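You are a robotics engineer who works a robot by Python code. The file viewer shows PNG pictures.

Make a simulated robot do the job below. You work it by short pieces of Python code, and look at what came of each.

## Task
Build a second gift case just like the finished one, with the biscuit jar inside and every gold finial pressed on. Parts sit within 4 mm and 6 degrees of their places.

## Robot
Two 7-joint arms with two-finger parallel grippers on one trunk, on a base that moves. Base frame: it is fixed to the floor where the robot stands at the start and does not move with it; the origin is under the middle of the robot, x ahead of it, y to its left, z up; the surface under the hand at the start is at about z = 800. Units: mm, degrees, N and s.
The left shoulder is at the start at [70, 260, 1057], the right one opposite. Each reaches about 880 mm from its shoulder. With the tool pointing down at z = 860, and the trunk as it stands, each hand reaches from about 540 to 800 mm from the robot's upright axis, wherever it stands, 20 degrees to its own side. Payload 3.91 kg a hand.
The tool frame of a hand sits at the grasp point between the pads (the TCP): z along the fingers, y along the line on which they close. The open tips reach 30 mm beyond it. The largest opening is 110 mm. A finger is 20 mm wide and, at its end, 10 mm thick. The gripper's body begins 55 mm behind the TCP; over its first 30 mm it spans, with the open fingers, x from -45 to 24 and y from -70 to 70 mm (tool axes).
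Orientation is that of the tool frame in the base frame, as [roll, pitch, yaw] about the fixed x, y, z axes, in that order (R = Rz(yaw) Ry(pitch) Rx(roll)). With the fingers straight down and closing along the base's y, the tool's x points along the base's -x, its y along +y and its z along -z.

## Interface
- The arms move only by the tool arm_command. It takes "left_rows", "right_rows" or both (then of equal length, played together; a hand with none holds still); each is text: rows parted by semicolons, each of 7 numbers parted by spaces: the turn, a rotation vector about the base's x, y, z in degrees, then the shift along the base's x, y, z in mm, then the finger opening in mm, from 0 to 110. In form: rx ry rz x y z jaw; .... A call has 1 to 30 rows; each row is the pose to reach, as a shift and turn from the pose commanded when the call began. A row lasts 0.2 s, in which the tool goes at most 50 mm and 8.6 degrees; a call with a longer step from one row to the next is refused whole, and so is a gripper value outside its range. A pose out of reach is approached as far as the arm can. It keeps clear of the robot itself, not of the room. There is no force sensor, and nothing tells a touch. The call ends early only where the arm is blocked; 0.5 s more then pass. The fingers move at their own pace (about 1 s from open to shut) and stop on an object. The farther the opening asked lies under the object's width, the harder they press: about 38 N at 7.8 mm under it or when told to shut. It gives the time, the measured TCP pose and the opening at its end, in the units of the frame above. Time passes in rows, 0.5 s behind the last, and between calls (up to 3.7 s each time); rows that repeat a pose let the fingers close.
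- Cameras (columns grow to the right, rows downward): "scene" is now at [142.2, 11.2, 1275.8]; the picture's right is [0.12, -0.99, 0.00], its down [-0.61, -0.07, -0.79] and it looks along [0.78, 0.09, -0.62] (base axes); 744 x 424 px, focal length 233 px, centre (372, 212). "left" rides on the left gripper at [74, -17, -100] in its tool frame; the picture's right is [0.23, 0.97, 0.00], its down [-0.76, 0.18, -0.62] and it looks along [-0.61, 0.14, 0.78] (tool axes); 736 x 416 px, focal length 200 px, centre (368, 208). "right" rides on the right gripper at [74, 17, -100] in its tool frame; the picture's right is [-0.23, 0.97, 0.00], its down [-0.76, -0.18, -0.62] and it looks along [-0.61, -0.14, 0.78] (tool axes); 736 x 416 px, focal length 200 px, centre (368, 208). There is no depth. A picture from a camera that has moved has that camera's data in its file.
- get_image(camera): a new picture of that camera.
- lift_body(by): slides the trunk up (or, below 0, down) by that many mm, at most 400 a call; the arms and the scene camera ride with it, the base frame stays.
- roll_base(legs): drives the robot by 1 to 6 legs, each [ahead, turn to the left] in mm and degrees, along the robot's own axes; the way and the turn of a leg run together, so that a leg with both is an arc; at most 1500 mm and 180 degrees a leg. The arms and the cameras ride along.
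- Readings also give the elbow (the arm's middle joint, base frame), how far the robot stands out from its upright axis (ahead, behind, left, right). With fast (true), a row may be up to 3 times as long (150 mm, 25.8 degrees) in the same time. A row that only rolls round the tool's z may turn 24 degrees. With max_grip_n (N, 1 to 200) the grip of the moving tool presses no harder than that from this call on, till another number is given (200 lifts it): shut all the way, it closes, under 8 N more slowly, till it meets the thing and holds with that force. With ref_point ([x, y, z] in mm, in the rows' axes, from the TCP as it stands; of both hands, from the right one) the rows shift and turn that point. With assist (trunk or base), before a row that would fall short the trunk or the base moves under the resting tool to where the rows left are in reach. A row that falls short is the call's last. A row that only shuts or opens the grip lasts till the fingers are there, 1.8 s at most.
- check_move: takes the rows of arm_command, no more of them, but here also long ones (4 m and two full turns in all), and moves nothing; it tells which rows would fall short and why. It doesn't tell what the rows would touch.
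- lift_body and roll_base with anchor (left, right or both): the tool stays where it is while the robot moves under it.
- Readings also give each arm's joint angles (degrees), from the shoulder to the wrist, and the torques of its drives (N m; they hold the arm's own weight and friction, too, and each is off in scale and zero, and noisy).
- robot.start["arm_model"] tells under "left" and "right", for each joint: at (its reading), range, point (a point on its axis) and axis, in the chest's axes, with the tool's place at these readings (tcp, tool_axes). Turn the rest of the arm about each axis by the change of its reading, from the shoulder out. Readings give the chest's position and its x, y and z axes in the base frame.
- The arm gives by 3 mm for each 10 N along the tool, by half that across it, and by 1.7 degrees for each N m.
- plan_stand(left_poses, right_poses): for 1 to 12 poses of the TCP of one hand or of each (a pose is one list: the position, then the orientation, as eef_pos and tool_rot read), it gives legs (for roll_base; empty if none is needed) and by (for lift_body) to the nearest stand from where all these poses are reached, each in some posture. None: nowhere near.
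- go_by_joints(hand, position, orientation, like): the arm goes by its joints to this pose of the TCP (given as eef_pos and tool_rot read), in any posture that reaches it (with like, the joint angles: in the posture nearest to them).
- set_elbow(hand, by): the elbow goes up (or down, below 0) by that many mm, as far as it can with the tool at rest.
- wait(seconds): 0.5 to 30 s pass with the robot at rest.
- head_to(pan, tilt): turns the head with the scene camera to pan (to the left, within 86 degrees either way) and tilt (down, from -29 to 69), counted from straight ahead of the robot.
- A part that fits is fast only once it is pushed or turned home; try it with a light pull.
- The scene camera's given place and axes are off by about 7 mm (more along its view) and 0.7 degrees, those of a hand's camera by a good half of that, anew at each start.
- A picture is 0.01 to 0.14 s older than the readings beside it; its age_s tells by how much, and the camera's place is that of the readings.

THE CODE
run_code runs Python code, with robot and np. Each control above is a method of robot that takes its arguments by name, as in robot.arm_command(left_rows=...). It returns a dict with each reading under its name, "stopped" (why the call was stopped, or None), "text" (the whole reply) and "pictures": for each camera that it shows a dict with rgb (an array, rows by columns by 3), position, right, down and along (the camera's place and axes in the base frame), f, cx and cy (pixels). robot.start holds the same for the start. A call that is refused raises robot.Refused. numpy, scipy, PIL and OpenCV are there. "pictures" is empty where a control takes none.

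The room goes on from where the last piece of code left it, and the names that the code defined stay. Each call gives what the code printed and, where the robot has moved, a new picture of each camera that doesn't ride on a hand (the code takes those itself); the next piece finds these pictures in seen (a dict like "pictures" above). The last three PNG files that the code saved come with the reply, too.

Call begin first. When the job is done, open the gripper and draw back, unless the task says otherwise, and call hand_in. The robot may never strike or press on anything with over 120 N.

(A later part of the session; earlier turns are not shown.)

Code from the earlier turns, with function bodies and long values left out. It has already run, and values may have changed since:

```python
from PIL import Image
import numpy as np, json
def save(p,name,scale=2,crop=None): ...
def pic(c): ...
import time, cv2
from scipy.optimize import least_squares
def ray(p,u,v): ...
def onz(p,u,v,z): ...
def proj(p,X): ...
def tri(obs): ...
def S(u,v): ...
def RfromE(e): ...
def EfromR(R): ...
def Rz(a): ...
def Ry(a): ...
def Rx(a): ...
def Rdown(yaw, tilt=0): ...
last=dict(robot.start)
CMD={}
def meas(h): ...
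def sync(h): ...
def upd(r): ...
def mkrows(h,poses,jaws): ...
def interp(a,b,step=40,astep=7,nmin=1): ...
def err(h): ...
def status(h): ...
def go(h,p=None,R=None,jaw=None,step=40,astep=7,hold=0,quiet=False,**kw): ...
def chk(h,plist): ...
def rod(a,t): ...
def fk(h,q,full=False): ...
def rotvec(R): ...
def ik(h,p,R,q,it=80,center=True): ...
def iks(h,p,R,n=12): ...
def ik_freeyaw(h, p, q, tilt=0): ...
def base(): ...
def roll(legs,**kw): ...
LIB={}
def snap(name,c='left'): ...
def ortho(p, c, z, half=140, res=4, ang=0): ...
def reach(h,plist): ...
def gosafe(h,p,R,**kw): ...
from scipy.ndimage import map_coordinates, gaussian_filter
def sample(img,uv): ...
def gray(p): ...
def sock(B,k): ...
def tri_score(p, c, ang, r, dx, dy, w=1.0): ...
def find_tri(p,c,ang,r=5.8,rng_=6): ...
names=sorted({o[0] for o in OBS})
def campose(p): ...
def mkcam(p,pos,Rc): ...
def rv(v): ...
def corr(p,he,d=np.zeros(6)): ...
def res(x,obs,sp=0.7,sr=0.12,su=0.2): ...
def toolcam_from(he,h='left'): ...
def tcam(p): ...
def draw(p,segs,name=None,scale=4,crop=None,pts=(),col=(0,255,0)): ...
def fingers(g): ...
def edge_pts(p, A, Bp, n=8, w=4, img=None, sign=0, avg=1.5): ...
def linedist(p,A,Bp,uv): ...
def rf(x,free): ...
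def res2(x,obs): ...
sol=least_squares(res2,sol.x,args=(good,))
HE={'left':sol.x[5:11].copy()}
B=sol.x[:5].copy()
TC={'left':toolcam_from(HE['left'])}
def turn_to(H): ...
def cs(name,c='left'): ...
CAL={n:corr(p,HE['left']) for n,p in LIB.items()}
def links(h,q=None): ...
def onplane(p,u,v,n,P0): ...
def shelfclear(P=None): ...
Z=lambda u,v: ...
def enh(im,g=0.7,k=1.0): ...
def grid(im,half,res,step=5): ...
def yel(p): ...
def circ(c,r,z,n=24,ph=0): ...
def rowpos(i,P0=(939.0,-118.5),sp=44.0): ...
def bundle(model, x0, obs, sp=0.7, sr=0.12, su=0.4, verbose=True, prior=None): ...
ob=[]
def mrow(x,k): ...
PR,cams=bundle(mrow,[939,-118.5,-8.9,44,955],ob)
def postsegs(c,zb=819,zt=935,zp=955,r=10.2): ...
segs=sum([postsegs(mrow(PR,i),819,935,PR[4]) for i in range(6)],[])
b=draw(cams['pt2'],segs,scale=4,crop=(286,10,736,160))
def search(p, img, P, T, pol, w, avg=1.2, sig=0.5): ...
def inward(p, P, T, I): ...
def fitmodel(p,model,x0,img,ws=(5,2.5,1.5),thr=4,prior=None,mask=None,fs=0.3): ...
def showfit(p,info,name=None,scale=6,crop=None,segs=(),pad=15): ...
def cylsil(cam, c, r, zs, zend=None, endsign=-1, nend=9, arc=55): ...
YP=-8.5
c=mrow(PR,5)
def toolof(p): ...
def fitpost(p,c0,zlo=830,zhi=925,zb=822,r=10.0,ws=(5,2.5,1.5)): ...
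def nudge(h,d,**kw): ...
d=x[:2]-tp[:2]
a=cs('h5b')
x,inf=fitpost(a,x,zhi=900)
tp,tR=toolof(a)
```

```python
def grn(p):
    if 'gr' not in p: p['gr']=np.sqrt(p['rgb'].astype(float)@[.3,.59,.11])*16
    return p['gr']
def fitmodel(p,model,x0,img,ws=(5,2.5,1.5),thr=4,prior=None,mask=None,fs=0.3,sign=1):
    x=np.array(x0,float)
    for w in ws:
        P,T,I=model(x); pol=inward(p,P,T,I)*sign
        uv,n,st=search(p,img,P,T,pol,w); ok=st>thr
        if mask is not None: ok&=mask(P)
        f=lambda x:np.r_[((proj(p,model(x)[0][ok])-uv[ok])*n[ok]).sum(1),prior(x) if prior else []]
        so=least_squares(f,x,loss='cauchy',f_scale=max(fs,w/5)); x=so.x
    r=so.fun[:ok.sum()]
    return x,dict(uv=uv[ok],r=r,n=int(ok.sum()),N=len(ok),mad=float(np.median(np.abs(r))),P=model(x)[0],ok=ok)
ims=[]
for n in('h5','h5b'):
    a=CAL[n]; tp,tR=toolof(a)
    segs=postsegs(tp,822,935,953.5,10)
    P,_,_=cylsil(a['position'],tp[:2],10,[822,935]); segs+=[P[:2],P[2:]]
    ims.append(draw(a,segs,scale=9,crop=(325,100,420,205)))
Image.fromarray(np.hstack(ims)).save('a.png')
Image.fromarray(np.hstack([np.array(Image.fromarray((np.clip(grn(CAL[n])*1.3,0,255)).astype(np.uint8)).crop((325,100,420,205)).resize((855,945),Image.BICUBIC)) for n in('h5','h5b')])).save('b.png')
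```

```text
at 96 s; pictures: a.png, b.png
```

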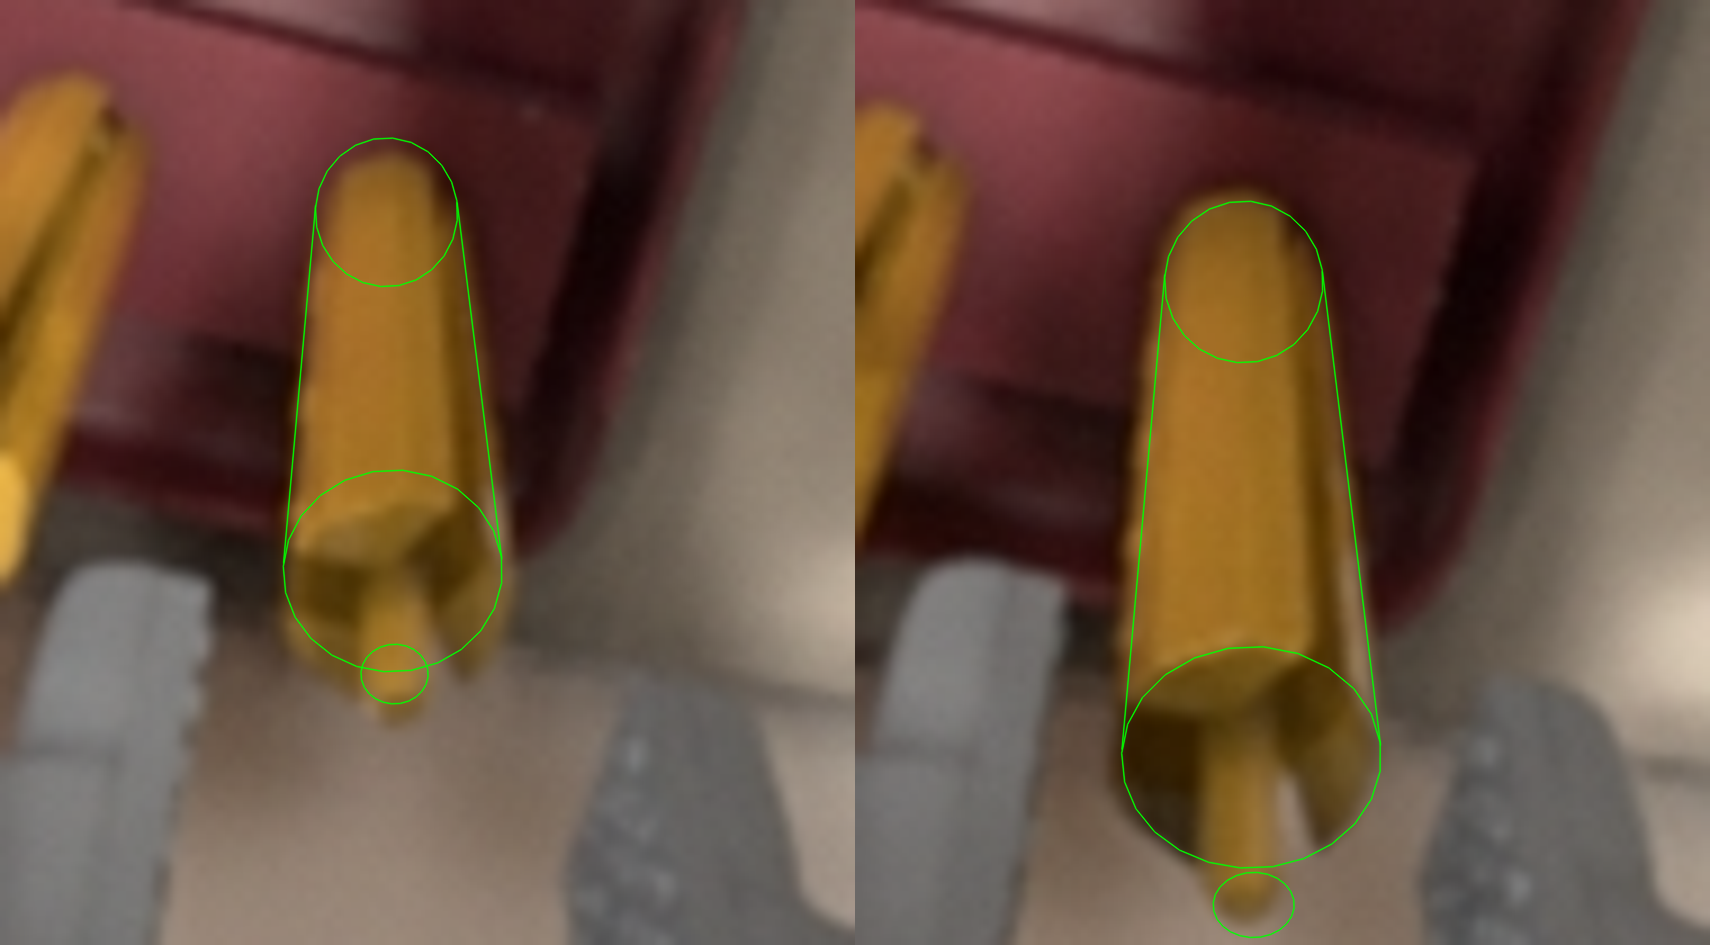

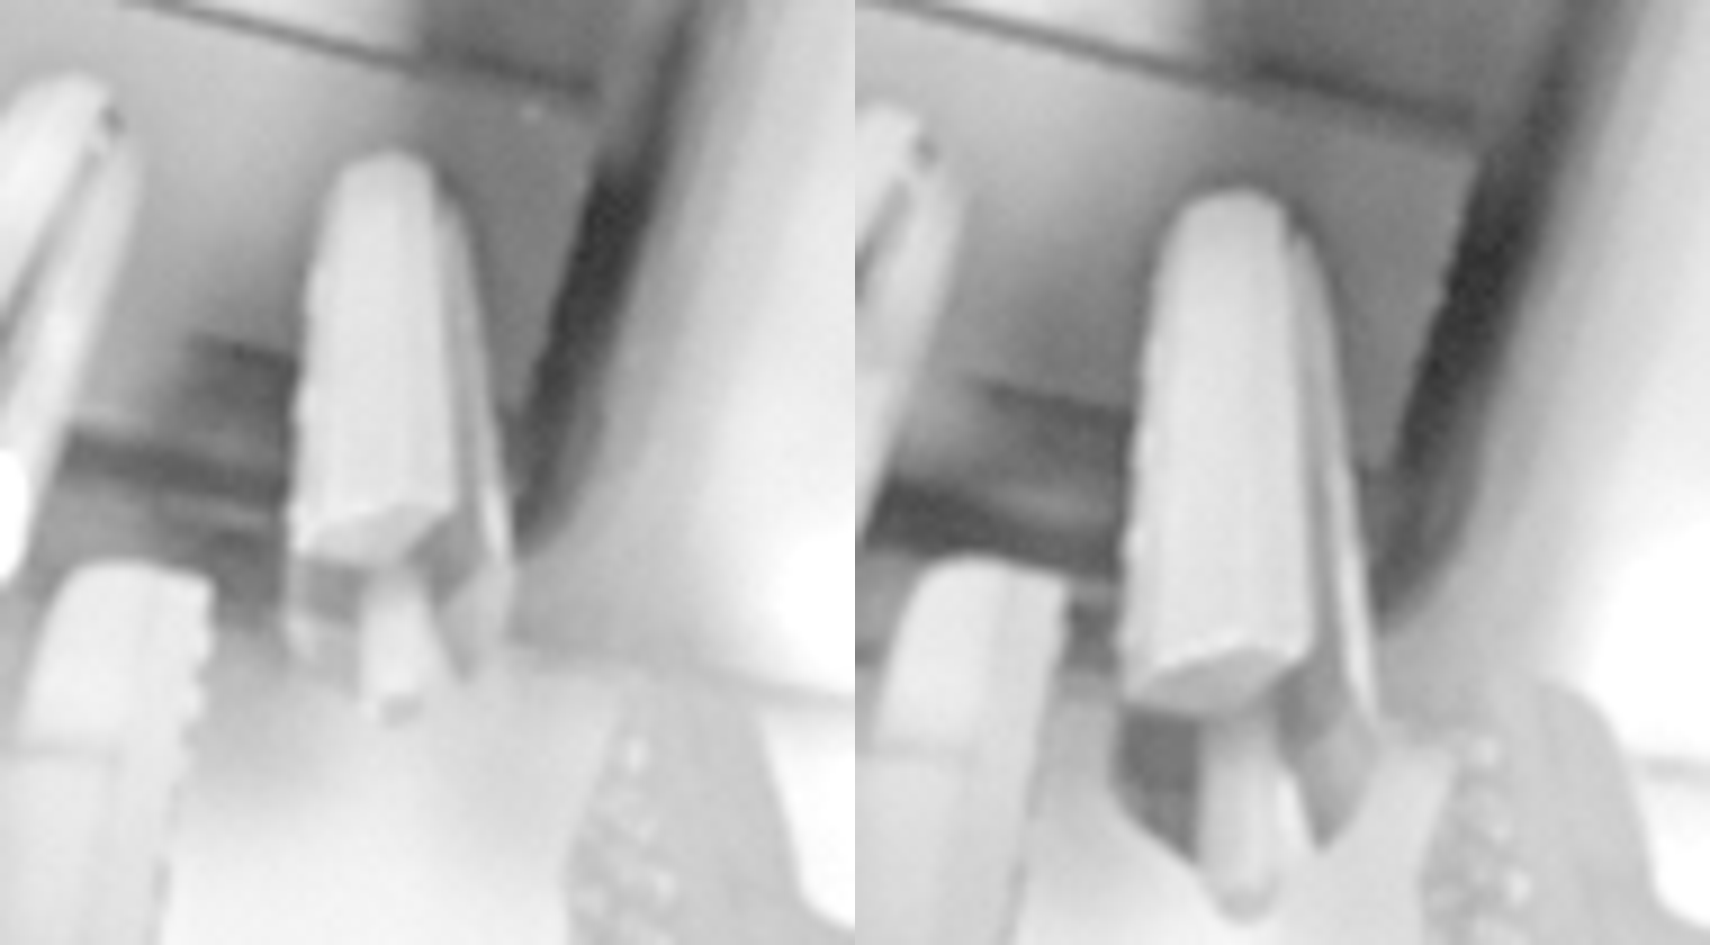

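```python
def fitpost(p,c0,zlo=832,zhi=900,zb=822,r=10.3,ws=(4,2,1.5),sign=1,img=None):
    m=lambda x:cylsil(p['position'],x[:2],x[2],np.linspace(zlo,zhi,14),zb,arc=35,nend=7)
    return fitmodel(p,m,[*c0[:2],r],grn(p) if img is None else img,ws=ws,prior=lambda x:[(x[2]-r)/1],sign=sign,thr=3)
for n in('h5','h5b'):
    a=CAL[n]; tp,tR=toolof(a); x,inf=fitpost(a,tp); print(x,inf['n'],inf['mad'],x[:2]-tp[:2])
d=x[:2]-tp[:2]
go('left',p=CMD['left'][0]+[d[0],d[1],-42],step=12,hold=1)
a=cs('h5c'); tp,tR=toolof(a); x,inf=fitpost(a,tp,zhi=872); print(x,inf['n'],inf['mad'],x[:2]-tp[:2],tp)
showfit(a,inf,'a.png',8,pad=40);
```

```text
[972.89 102.04  10.83] 35 0.1178038784605995 [3.16 0.89]
[972.24  99.86  10.78] 35 0.08774739412622125 [-0.12 -0.52]
left pos [973.6, 99.3, 919.1] err [-0.57  0.8   1.1 ] [ 0.3  -0.04  0.1 ] gap 31.6 q [89.6, 54.8, -121.8, 52.3, -63.7, 18.7, 141.1] stop None
[971.67 100.36  10.66] 35 0.10617310417326367 [-0.45  0.25] [972.12 100.11 917.63]
at 98 s; pictures: scene, a.png
```

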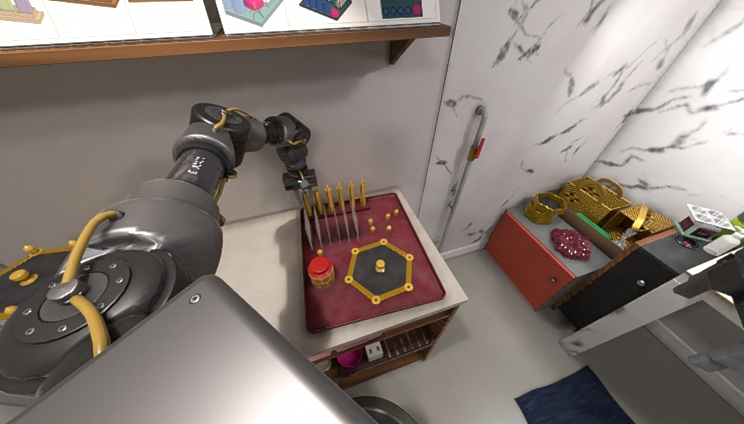

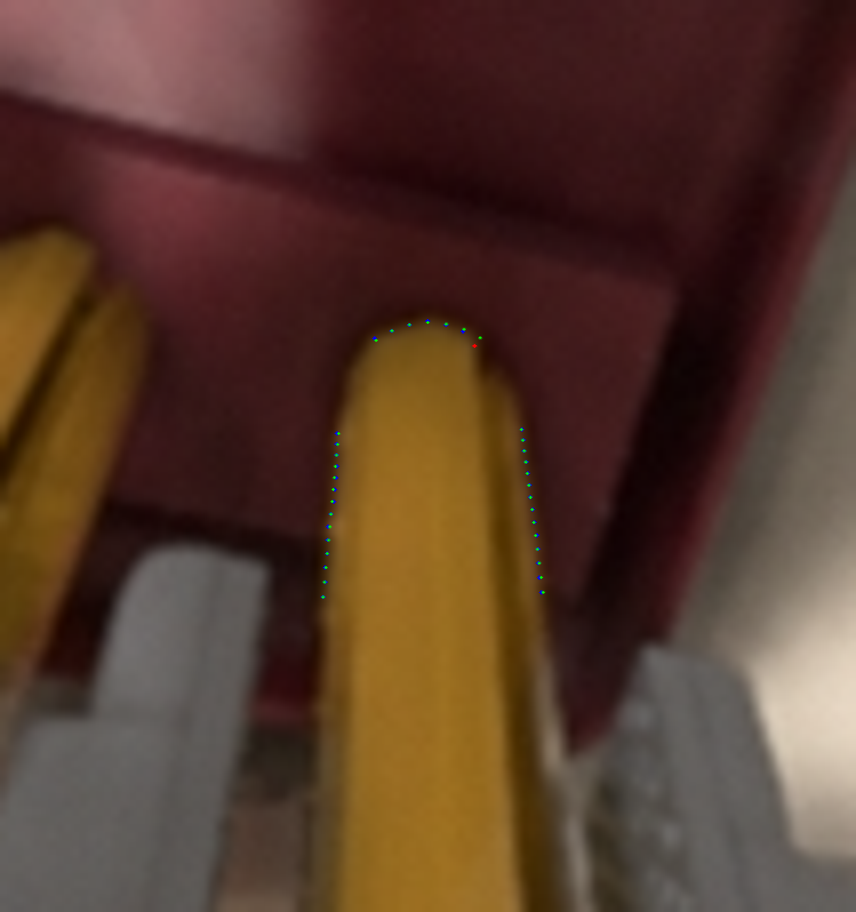

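```python
go('left',jaw=0,hold=1); a=cs('g5'); tp,tR=toolof(a); x,inf=fitpost(a,tp,zhi=872); print(x,inf['mad'],x[:2]-tp[:2],tp)
i1=draw(a,[],scale=6,crop=(320,100,430,250))
nudge('left',(0,0,25),step=5); b=cs('g5b'); i2=draw(b,[],scale=6,crop=(320,100,430,250))
Image.fromarray(np.hstack([i1,i2])).save('a.png')
```

```text
left pos [973.8, 99.3, 918.9] err [-0.37  0.8   0.9 ] [ 0.3  -0.04  0.1 ] gap 18.9 q [89.6, 54.8, -121.8, 52.2, -63.7, 18.7, 141.1] stop None
[971.75 100.45  10.63] 0.10223908878727389 [-0.57  0.46] [972.32  99.99 917.43]
left pos [972.6, 100.2, 943.7] err [-1.57  1.7   0.7 ] [ 0.3  -0.04  0.1 ] gap 18.9 q [93.1, 55.9, -121.4, 54.0, -67.2, 17.7, 140.4] stop None
at 100 s; pictures: scene, a.png
```

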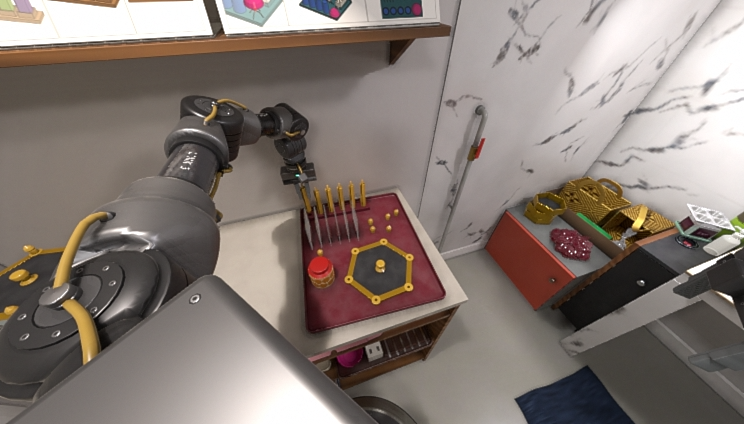

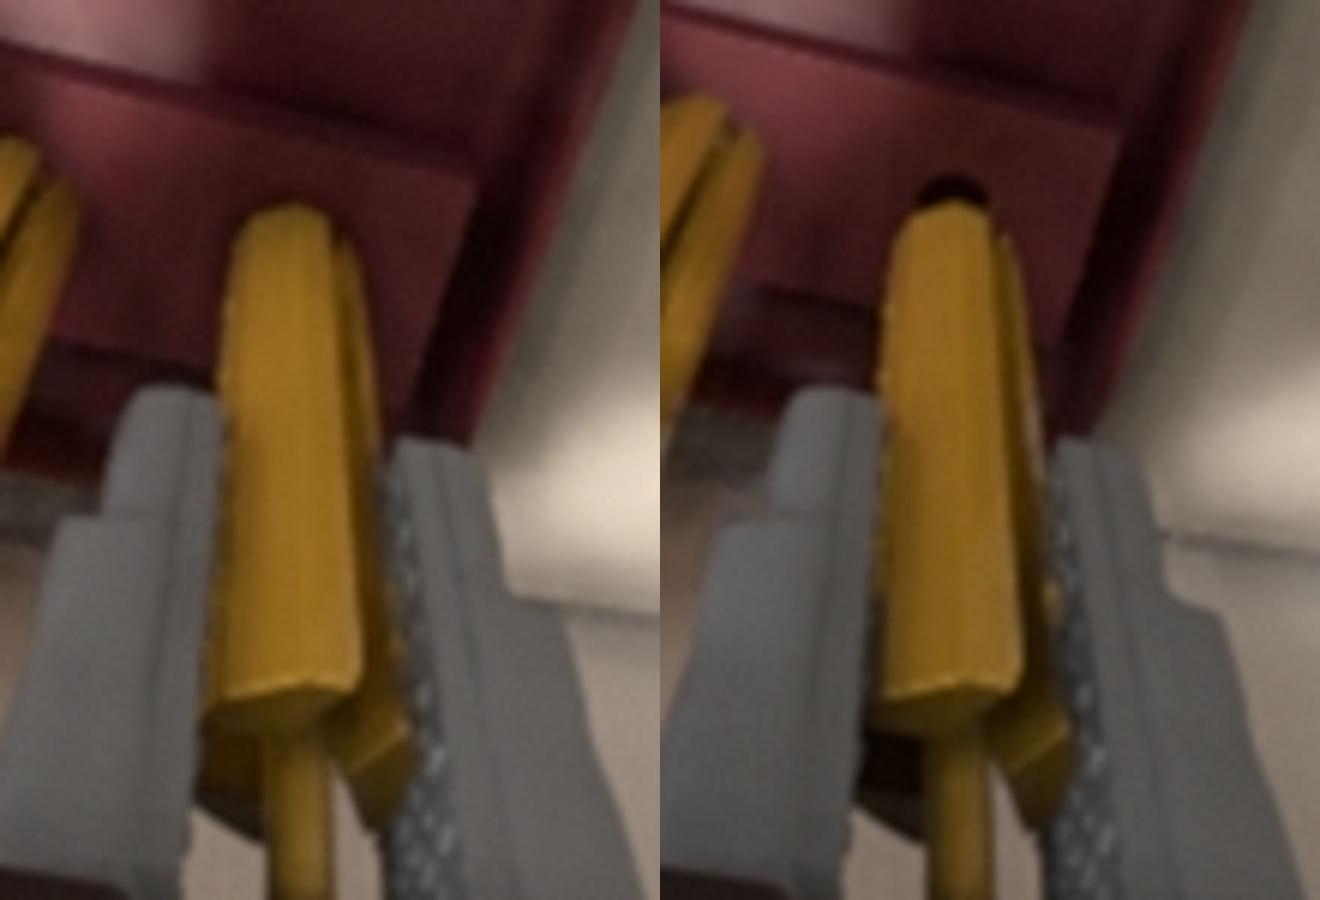

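```python
nudge('left',(0,0,45),step=15)
gosafe('left',(900,200,990),Rdown(-20)); print(shelfclear())
print(reach('left',[((800,190,1000),Rdown(-50))]))
gosafe('left',(790,190,1000),Rdown(-50)); print(shelfclear())
```

```text
left pos [973.7, 99.9, 989.0] err [-0.47  1.4   1.  ] [0.31 0.05 0.1 ] gap 18.9 q [98.9, 56.8, -120.9, 55.3, -73.4, 17.0, 138.7] stop None
left pos [901.3, 200.7, 992.3] err [1.3 0.7 2.3] [ 0.15 -0.16  0.1 ] gap 18.9 q [111.2, 79.7, -123.0, 89.9, -77.9, 3.6, 137.1] stop None
61
(True, 'every row is in reach')
left pos [790.1, 189.8, 999.3] err [ 0.1 -0.2 -0.7] [-0.05  0.22  0.1 ] gap 18.9 q [111.8, 84.1, -118.9, 118.4, -82.6, -1.4, 131.3] stop None
79
at 104 s; pictures: scene
```

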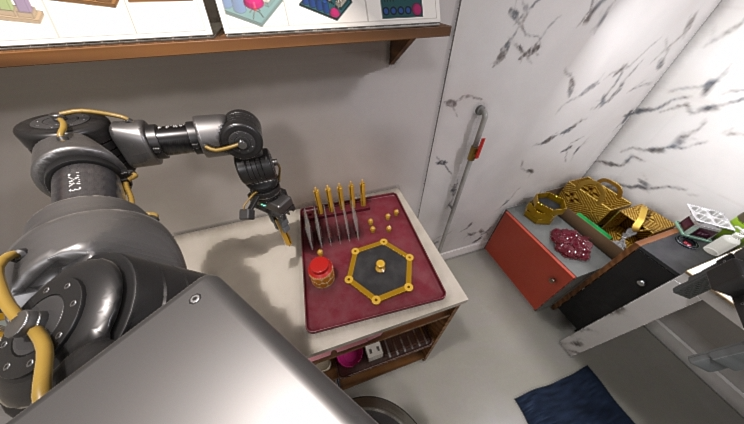

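```python
gosafe('left',(760,90,1070),Rdown(-50))
turn_to(-14)
gosafe('left',(720,330,1080),Rdown(-30)); 
def tochest(p,R):
    A=np.array(last['chest axes']).T; return A.T@(np.array(p,float)-np.array(last['chest position'])),A.T@R
def Rhor(az,el,roll=0):
    # tool z toward azimuth az, elevation el; roll 0: camera on top
    z=np.array([np.cos(np.radians(el))*np.cos(np.radians(az)),np.cos(np.radians(el))*np.sin(np.radians(az)),np.sin(np.radians(el))])
    x=np.array([0,0,1.])-z*z[2]; x/=np.linalg.norm(x); return np.stack([x,np.cross(z,x),z],1)@Rz(roll)
tp=CMD['left'][0]; peg=tp-[0,0,103]
status('right')
for az,el,ro in[(60,0,0),(60,-20,0),(60,0,90),(60,0,-90),(75,0,0),(75,0,90),(75,0,-90)]:
    R=Rhor(az,el,ro); cam=peg-R@np.array([-np.sin(np.radians(15)),0,np.cos(np.radians(15))])*170; P=cam-R@np.array([74,17,-100])
    print(az,el,ro,P,[(np.round(q).astype(int).tolist(),int(m)) for q,m in iks('right',*tochest(P,R),6)[:3]],reach('right',[(P,R)])[0])
```

```text
left pos [759.5, 89.7, 1072.1] err [-0.5 -0.3  2.1] [-0.06  0.08  0.2 ] gap 18.9 q [124.4, 65.6, -125.7, 119.7, -79.9, 10.0, 148.4] stop None
base [155.3, 197.4, -13.5] (array([ 159.4,  196.7, 1286.6]), np.float64(-13.604045702945072)) None
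left pos [718.5, 330.6, 1079.7] err [-1.5  0.6 -0.3] [0.01 0.22 0.  ] gap 18.9 q [114.6, 33.7, -117.8, 107.5, -71.0, 15.5, 144.9] stop None
right pos [582.0, -174.8, 1152.5] err [-0.2 -0.4  0. ] [0. 0. 0.] gap 109.9 q [128.9, 31.9, -125.6, 110.5, -66.5, 25.9, 73.7] stop None
60 0 0 [673.17 282.89 947.  ] [([48, 5, -96, 80, 17, 3, -129], 28)] False
60 -20 0 [669.98 277.36 970.77] [([56, 7, -89, 92, -9, -19, -120], 30)] True
60 0 90 [661.91 289.4  994.  ] [([43, 7, -82, 90, 4, -4, -47], 29), ([33, 4, -66, 89, -11, -5, -57], 26)] True
60 0 -90 [713.88 259.39 960.  ] [([29, -3, -44, 73, -31, 3, 109], 19)] True
75 0 0 [686.96 272.38 947.  ] [([54, 4, -98, 69, 10, 24, -122], 27), ([29, -19, -6, 52, -73, -11, 170], 1)] True
75 0 90 [674.4  275.75 994.  ] [([45, 6, -71, 79, -18, 15, -48], 28), ([37, 1, -52, 77, -38, 10, -61], 23)] True
75 0 -90 [732.36 260.22 960.  ] [([47, -1, -66, 57, -26, 28, 123], 22), ([68, -7, -137, 49, 50, 19, -172], 0)] True
at 111 s; pictures: scene
```

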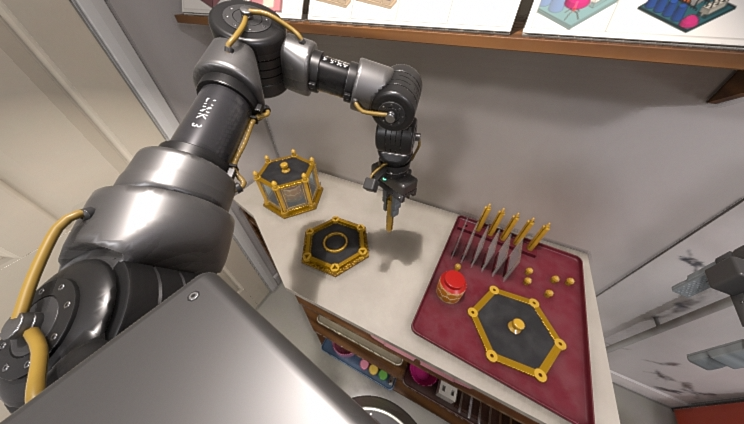

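```python
RPARK=tochest(*CMD['right'])
nudge('left',(0,0,25))
R=Rhor(75,0,90)
print(reach('right',[((620,100,1100),R),((665,245,1005),R)]))
if gosafe('right',(620,100,1100),R,astep=8):
    print(last['right_elbow'])
    gosafe('right',(667,255,1005),R)
    b=snap('side0','right'); save(b,'a.png')
```

```text
left pos [718.9, 328.8, 1104.6] err [-1.1 -1.2 -0.4] [0.05 0.09 0.  ] gap 18.9 q [116.9, 33.5, -116.8, 106.8, -72.9, 18.2, 144.3] stop None
(True, 'every row is in reach')
right pos [618.0, 98.0, 1099.5] err [-2.  -2.  -0.5] [ 0.12 -0.34 -0.1 ] gap 109.9 q [75.5, 35.9, -108.3, 110.7, 16.1, 14.9, -21.2] stop None
[420.5, -339.7, 1197.0]
right pos [667.9, 255.6, 1008.7] err [0.9 0.6 3.7] [ 0.14 -0.25 -0.1 ] gap 109.9 q [64.0, 9.9, -106.4, 84.8, 17.6, 13.7, -24.4] stop None
at 117 s; pictures: scene, a.png
```

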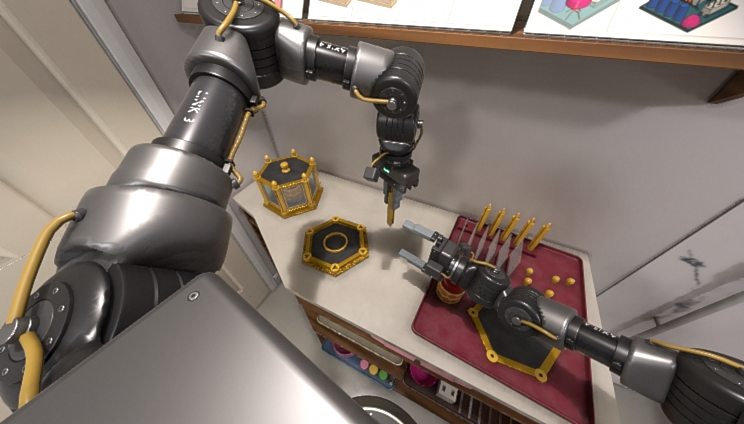

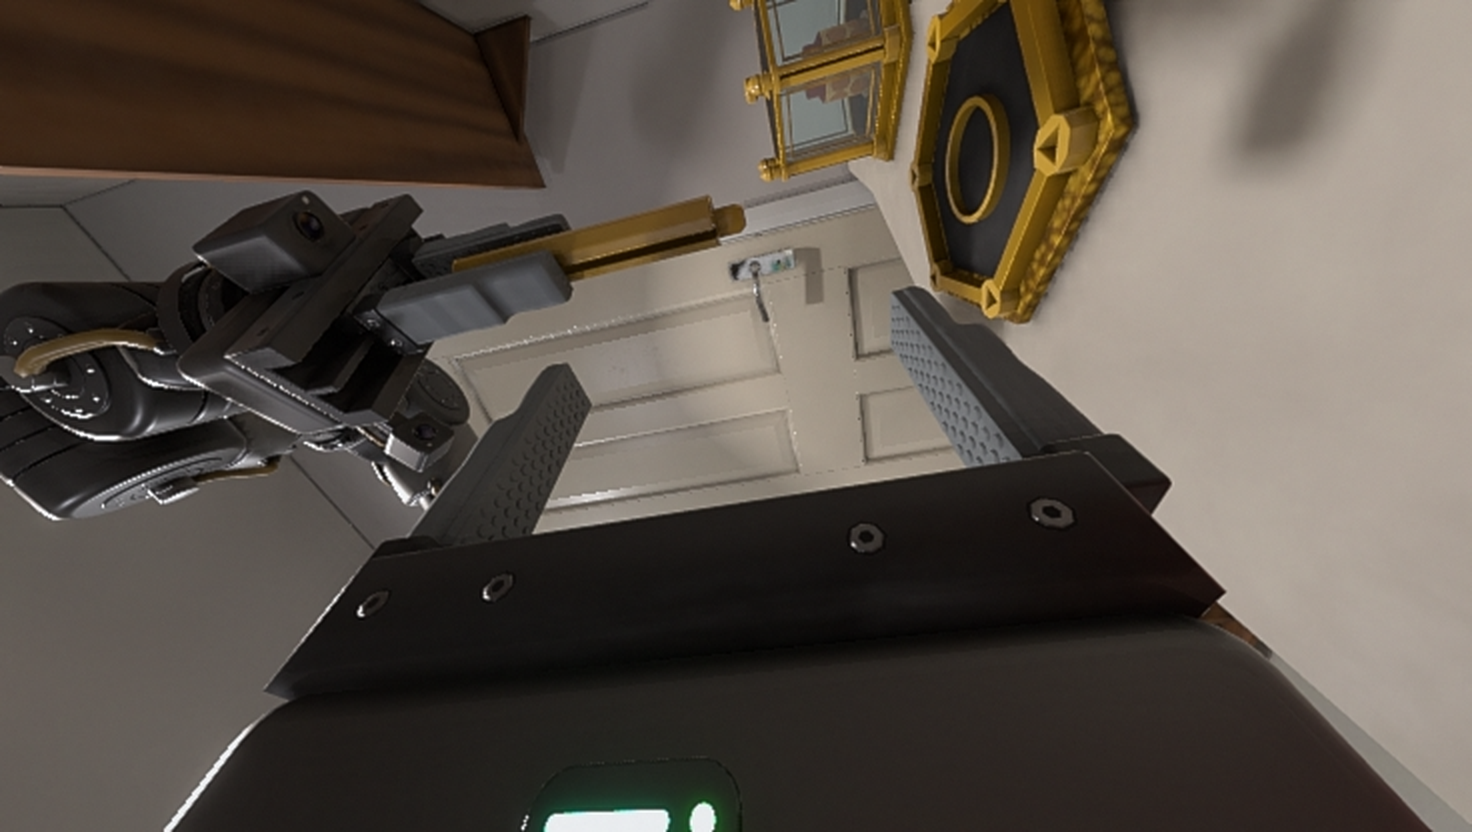

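```python
R=Rhor(75,0,90); tp=CMD['left'][0]
P=np.array([tp[0],tp[1],1000])-R[:,0]*62-R[:,2]*5
gosafe('right',P,R,step=25)
def planeview(p,O,e1,e2,h1,h2,res):
    a=(np.arange(int(2*h1*res))+.5)/res-h1; b=(np.arange(int(2*h2*res))+.5)/res-h2
    X=np.array(O,float)+a[None,:,None]*np.array(e1,float)+b[:,None,None]*np.array(e2,float)
    uv=(proj(p,X)-0.5).astype(np.float32); return cv2.remap(p['rgb'],uv[...,0],uv[...,1],cv2.INTER_CUBIC)
ims=[]
for i,yaw in enumerate((-30,-60,-90)):
    go('left',R=Rdown(yaw)); b=snap('side%d'%(i+1),'right'); tp=meas('left')[0]
    d=tp-b['position']; d[2]=0; d/=np.linalg.norm(d); e1=np.cross(d,[0,0,1])
    ims.append(grid(enh(planeview(b,tp-[0,0,100],e1,[0,0,-1],20,20,15)),20,15))
Image.fromarray(np.hstack(ims)).save('a.png'); save(b,'b.png')
```

```text
right pos [656.5, 341.2, 1000.3] err [-2.32 -0.02  0.3 ] [ 0.14 -0.25 -0.2 ] gap 109.9 q [61.1, -1.4, -106.5, 77.7, 17.6, 9.0, -25.5] stop None
left pos [720.6, 330.2, 1104.3] err [ 0.6  0.2 -0.7] [0.01 0.22 0.  ] gap 18.9 q [117.4, 33.4, -117.6, 106.9, -72.3, 18.4, 144.3] stop None
left pos [719.3, 330.7, 1105.8] err [-0.7  0.7  0.8] [ 0.19 -0.12 -0.1 ] gap 18.9 q [119.0, 32.8, -120.0, 107.6, -70.2, 18.8, 115.1] stop None
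left pos [719.1, 331.0, 1105.8] err [-0.9  1.   0.8] [-0.1  0.  -0.1] gap 18.9 q [120.5, 32.3, -122.5, 107.9, -67.9, 19.5, 85.6] stop None
at 121 s; pictures: scene, a.png, b.png
```

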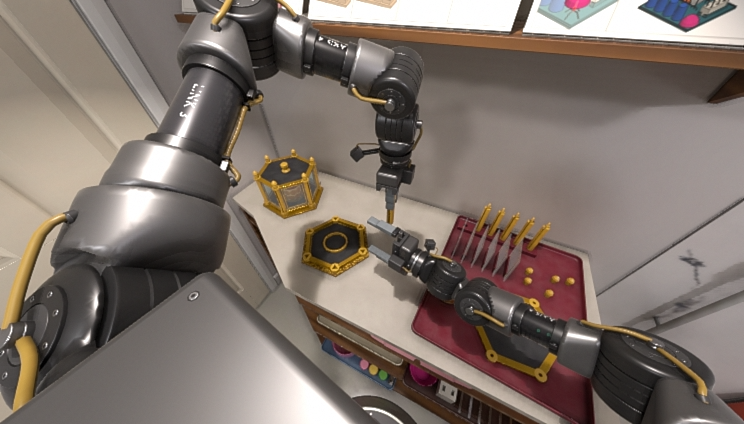

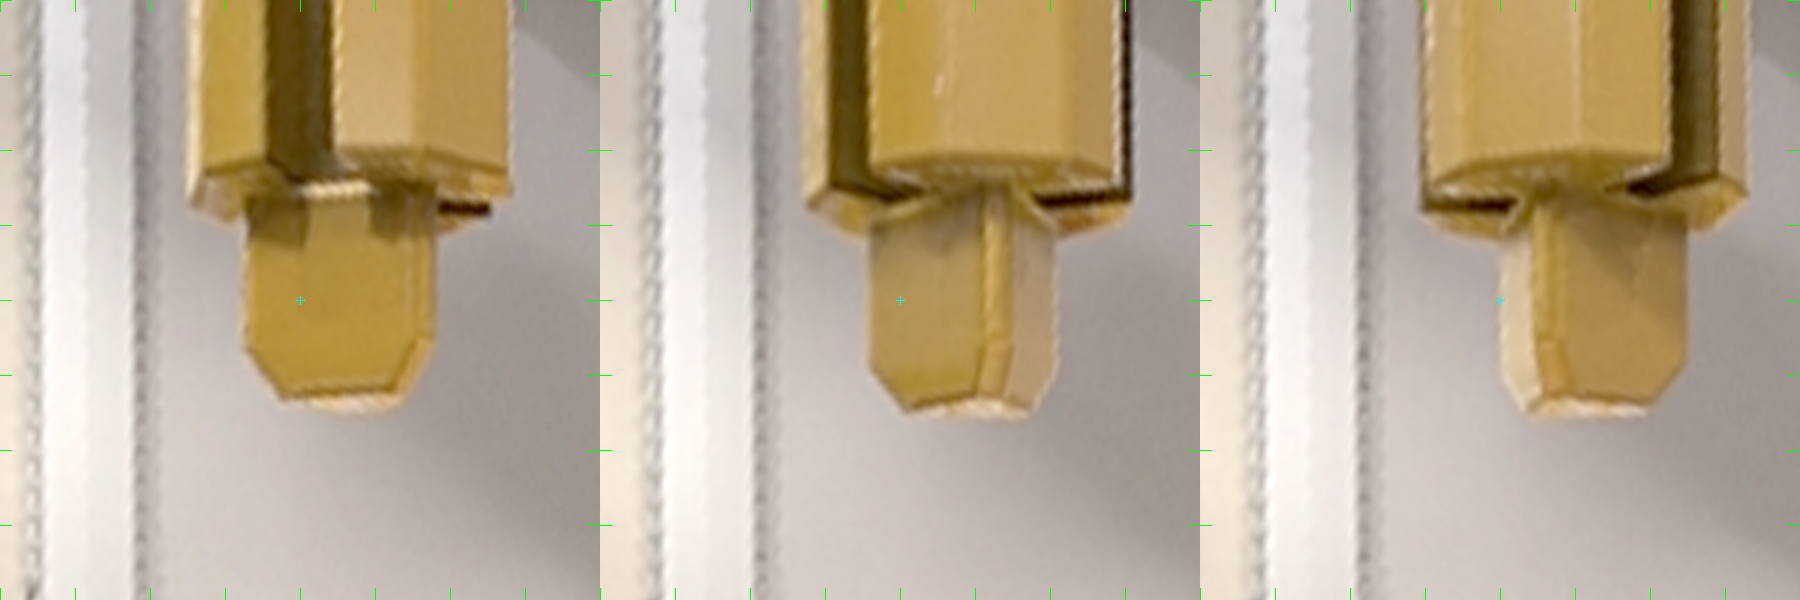

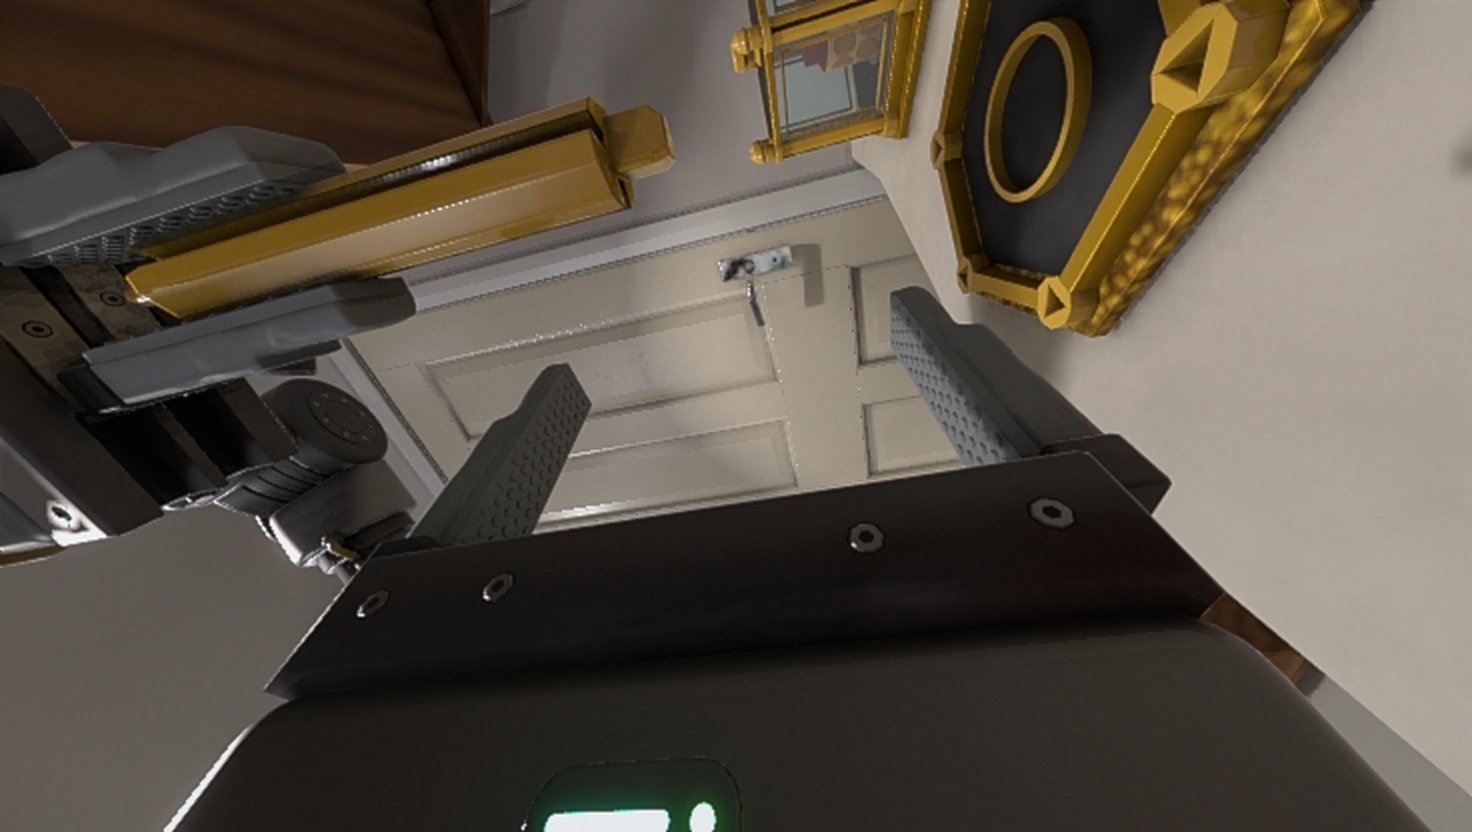

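```python
b=LIB['side3']; tp=meas('left')[0]; d=tp-b['position']; az=np.degrees(np.arctan2(d[1],d[0])); print(az,b['position'],np.linalg.norm(d[:2]))
ims=[]
for i,yaw in enumerate((az-180,az-90)):
    go('left',R=Rdown(yaw),hold=1); b=snap('side%d'%(i+4),'right'); tp=meas('left')[0]
    d=tp-b['position']; d[2]=0; d/=np.linalg.norm(d); e1=np.cross(d,[0,0,1])
    ims.append(enh(planeview(b,tp-[0,0,45],[0,0,-1],e1,75,25,12)))
a=cs('inhand5')
Image.fromarray(np.vstack(ims)).save('a.png')
```

```text
79.8299215812804 [700.3 226.2 982.4] 106.47290735205837
left pos [718.6, 329.8, 1104.0] err [-1.4 -0.2 -1. ] [ 0.    0.   -0.03] gap 18.9 q [120.6, 32.2, -122.9, 107.8, -67.4, 19.6, 75.6] stop None
left pos [718.1, 331.1, 1105.4] err [-1.9  1.1  0.4] [ 0.1  -0.02  0.07] gap 18.9 q [116.7, 33.9, -116.0, 107.2, -73.7, 17.9, 164.3] stop None
at 125 s; pictures: scene, a.png
```

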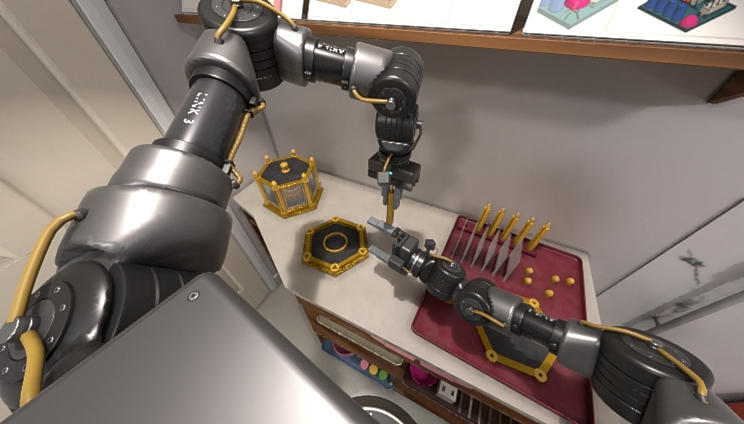

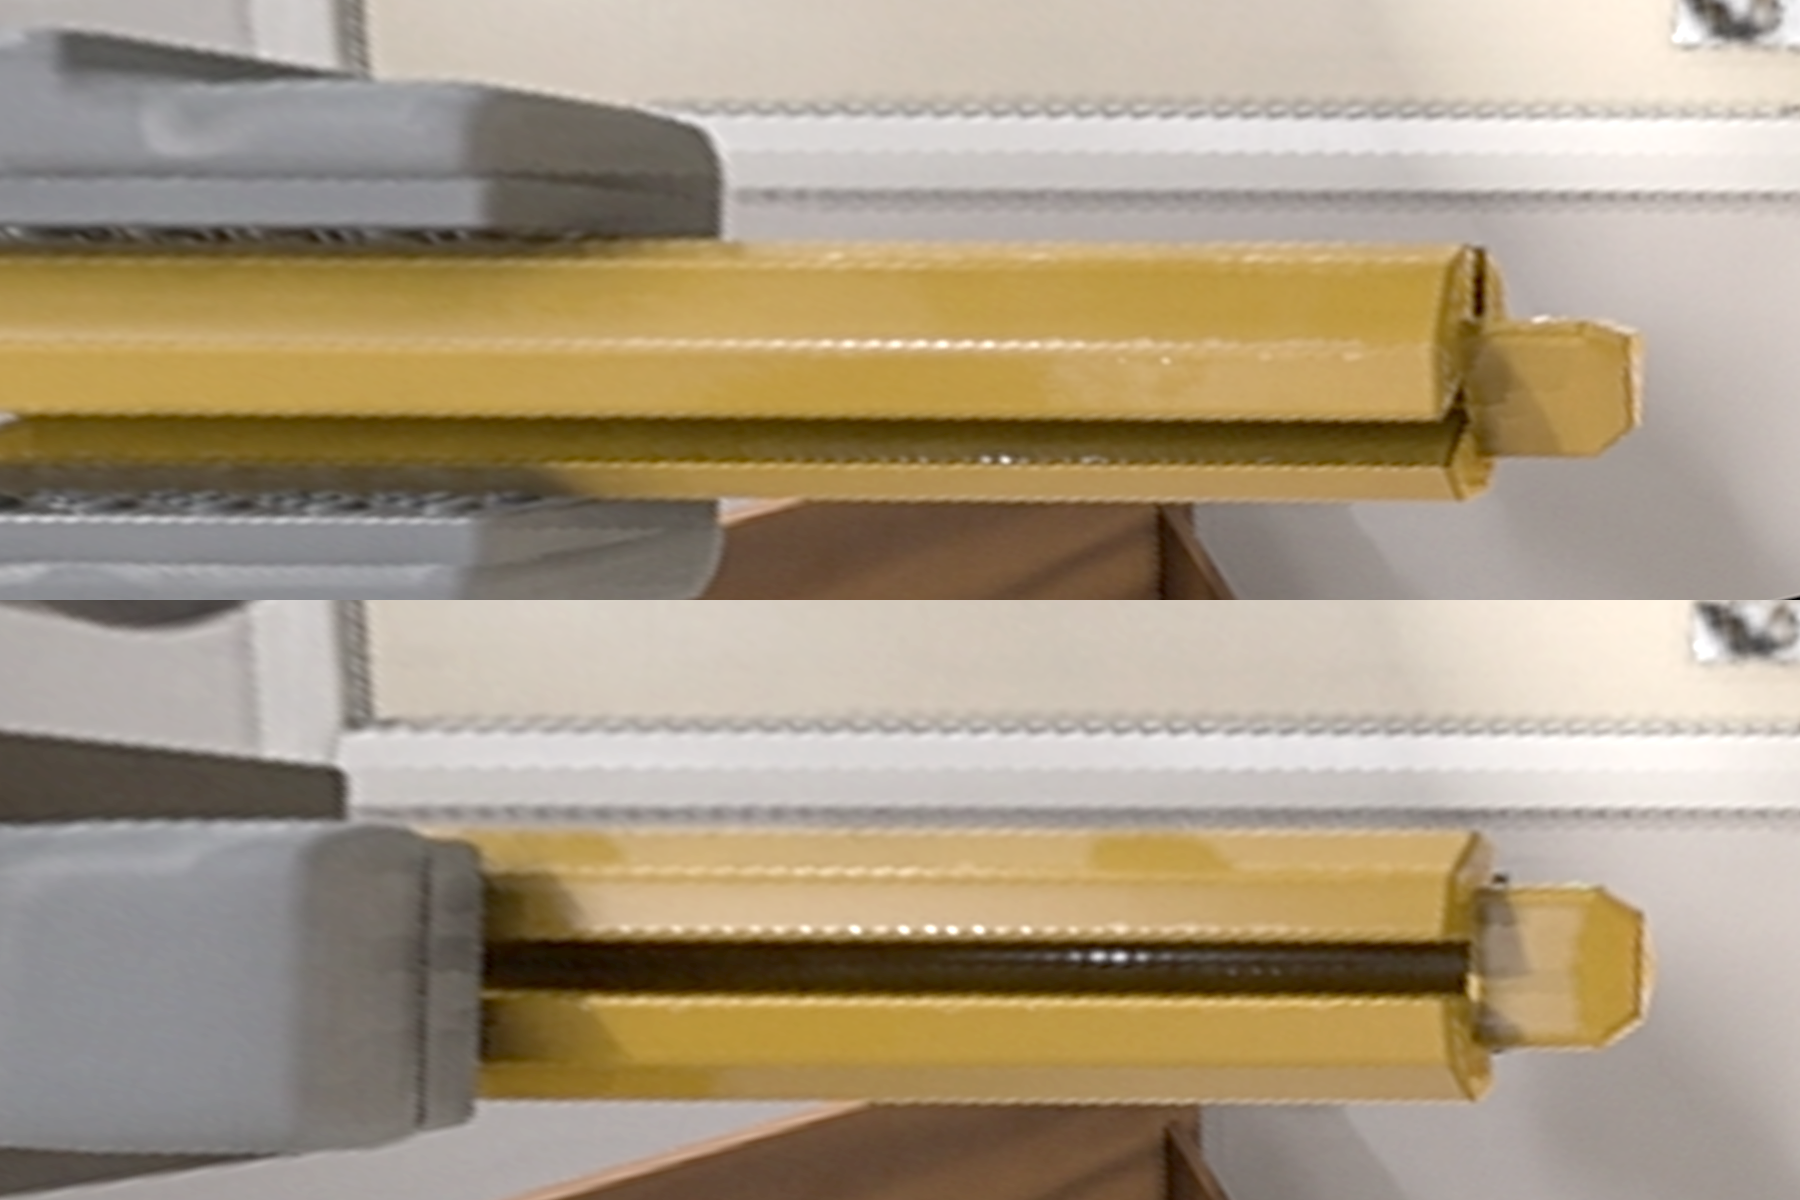

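```python
R=Rhor(75,0,90)
gosafe('right',CMD['right'][0]-R[:,2]*110,R)
gosafe('right',(610,80,1120),R)
def fromchest(p,R):
    A=np.array(last['chest axes']).T; return A@p+np.array(last['chest position']),A@R
gosafe('right',*fromchest(*RPARK),astep=8)
D=sol.x[12:].reshape(-1,6); BC={n:corr(LIB[n],HE['left'],D[i]) for i,n in enumerate(names)}
def ringpts(cam,c,ri,ro,z,arc=65,n=14):
    a0=np.arctan2(*(cam[:2]-c[:2])[::-1]); P=[];T=[];I=[]
    for r,off,s_ in((ri,0,1),(ro,np.pi,-1)):
        for a in a0+off+np.radians(np.linspace(-arc,arc,n)):
            e=np.array([np.cos(a),np.sin(a),0]); P.append([c[0]+r*e[0],c[1]+r*e[1],z]);T.append([-e[1],e[0],0]);I.append(e*s_)
    return np.array(P),np.array(T),np.array(I)
def multifit(cams,model,x0,imgf=grn,ws=(3,1.5,1.2),thr=4,sign=1):
    x=np.array(x0,float)
    for w in ws:
        O=[]
        for p in cams:
            P,T,I=model(p,x); uv,n,st=search(p,imgf(p),P,T,inward(p,P,T,I)*sign,w); O.append((uv,n,st>thr))
        f=lambda x:np.concatenate([((proj(p,model(p,x)[0][ok])-uv[ok])*n[ok]).sum(1) for p,(uv,n,ok) in zip(cams,O)])
        so=least_squares(f,x,loss='cauchy',f_scale=.3); x=so.x
    print('x',x,'mad',np.median(np.abs(so.fun)).round(2),len(so.fun)); return x
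cams=list(BC.values())
RG=multifit(cams,lambda p,x:ringpts(p['position'],x[:2],x[2],x[3],x[4]),[B[0],B[1],37,44,822])
def hexpts(cam,c,ang,ap,z,side,half,n=7,s_=1,margin=0):
    # side=+1: edges whose outward normal faces the camera; -1: those that face away
    P=[];T=[];I=[]
    for k in range(6):
        a=np.radians(ang+30+60*k); e=np.array([np.cos(a),np.sin(a),0]); t=np.array([-e[1],e[0],0]); m=np.array([c[0],c[1],z])+e*ap
        m0=np.array([B[0],B[1],0])+np.array([np.cos(np.radians(B[3]+30+60*k)),np.sin(np.radians(B[3]+30+60*k)),0])*HEXAP.get(half,ap)
        if side*((cam-m0)@e)>margin:
            for f in np.linspace(-half,half,n): P.append(m+t*f);T.append(t);I.append(e*s_)
    return np.array(P).reshape(-1,3),np.array(T).reshape(-1,3),np.array(I).reshape(-1,3)
HEXAP={30:84,45:112}
FL=multifit(cams,lambda p,x:hexpts(p['position'],x[:2],x[2],x[3],x[4],-1,30,margin=10),[B[0],B[1],B[3],84,812],ws=(4,2,1.5))
p=BC['bc1']; draw(p,[circ(RG,RG[2],RG[4]),circ(RG,RG[3],RG[4]),circ(FL,FL[3]/np.cos(np.pi/6),FL[4],6,FL[2]),circ(B,130,800,6,B[3]),circ(B,130,810,6,B[3])]+[circ(sock(B,k),11.5,B[2],3,B[3]+60*k+180) for k in range(6)],'a.png',5,(200,0,540,240));
```

```text
right pos [631.5, 231.9, 1000.3] err [ 1.15 -3.07  0.3 ] [ 0.04 -0.22 -0.1 ] gap 109.9 q [63.0, 14.7, -109.1, 92.6, 19.8, 10.8, -28.0] stop None
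right pos [608.1, 79.3, 1122.9] err [-1.9 -0.7  2.9] [ 0.07 -0.12 -0.1 ] gap 109.9 q [78.2, 39.7, -108.3, 114.5, 15.2, 14.8, -19.5] stop None
right pos [582.1, -176.8, 1152.2] err [ 0.29 -1.11 -1.43] [-0.01  0.12  0.09] gap 109.9 q [128.7, 32.1, -125.6, 110.4, -66.5, 25.9, 73.4] stop None
x [724.7  530.1   37.58  43.68 821.51] mad 0.1 392
x [724.71 530.15 -33.15  86.   812.97] mad 0.12 475
at 131 s; pictures: scene, a.png
```

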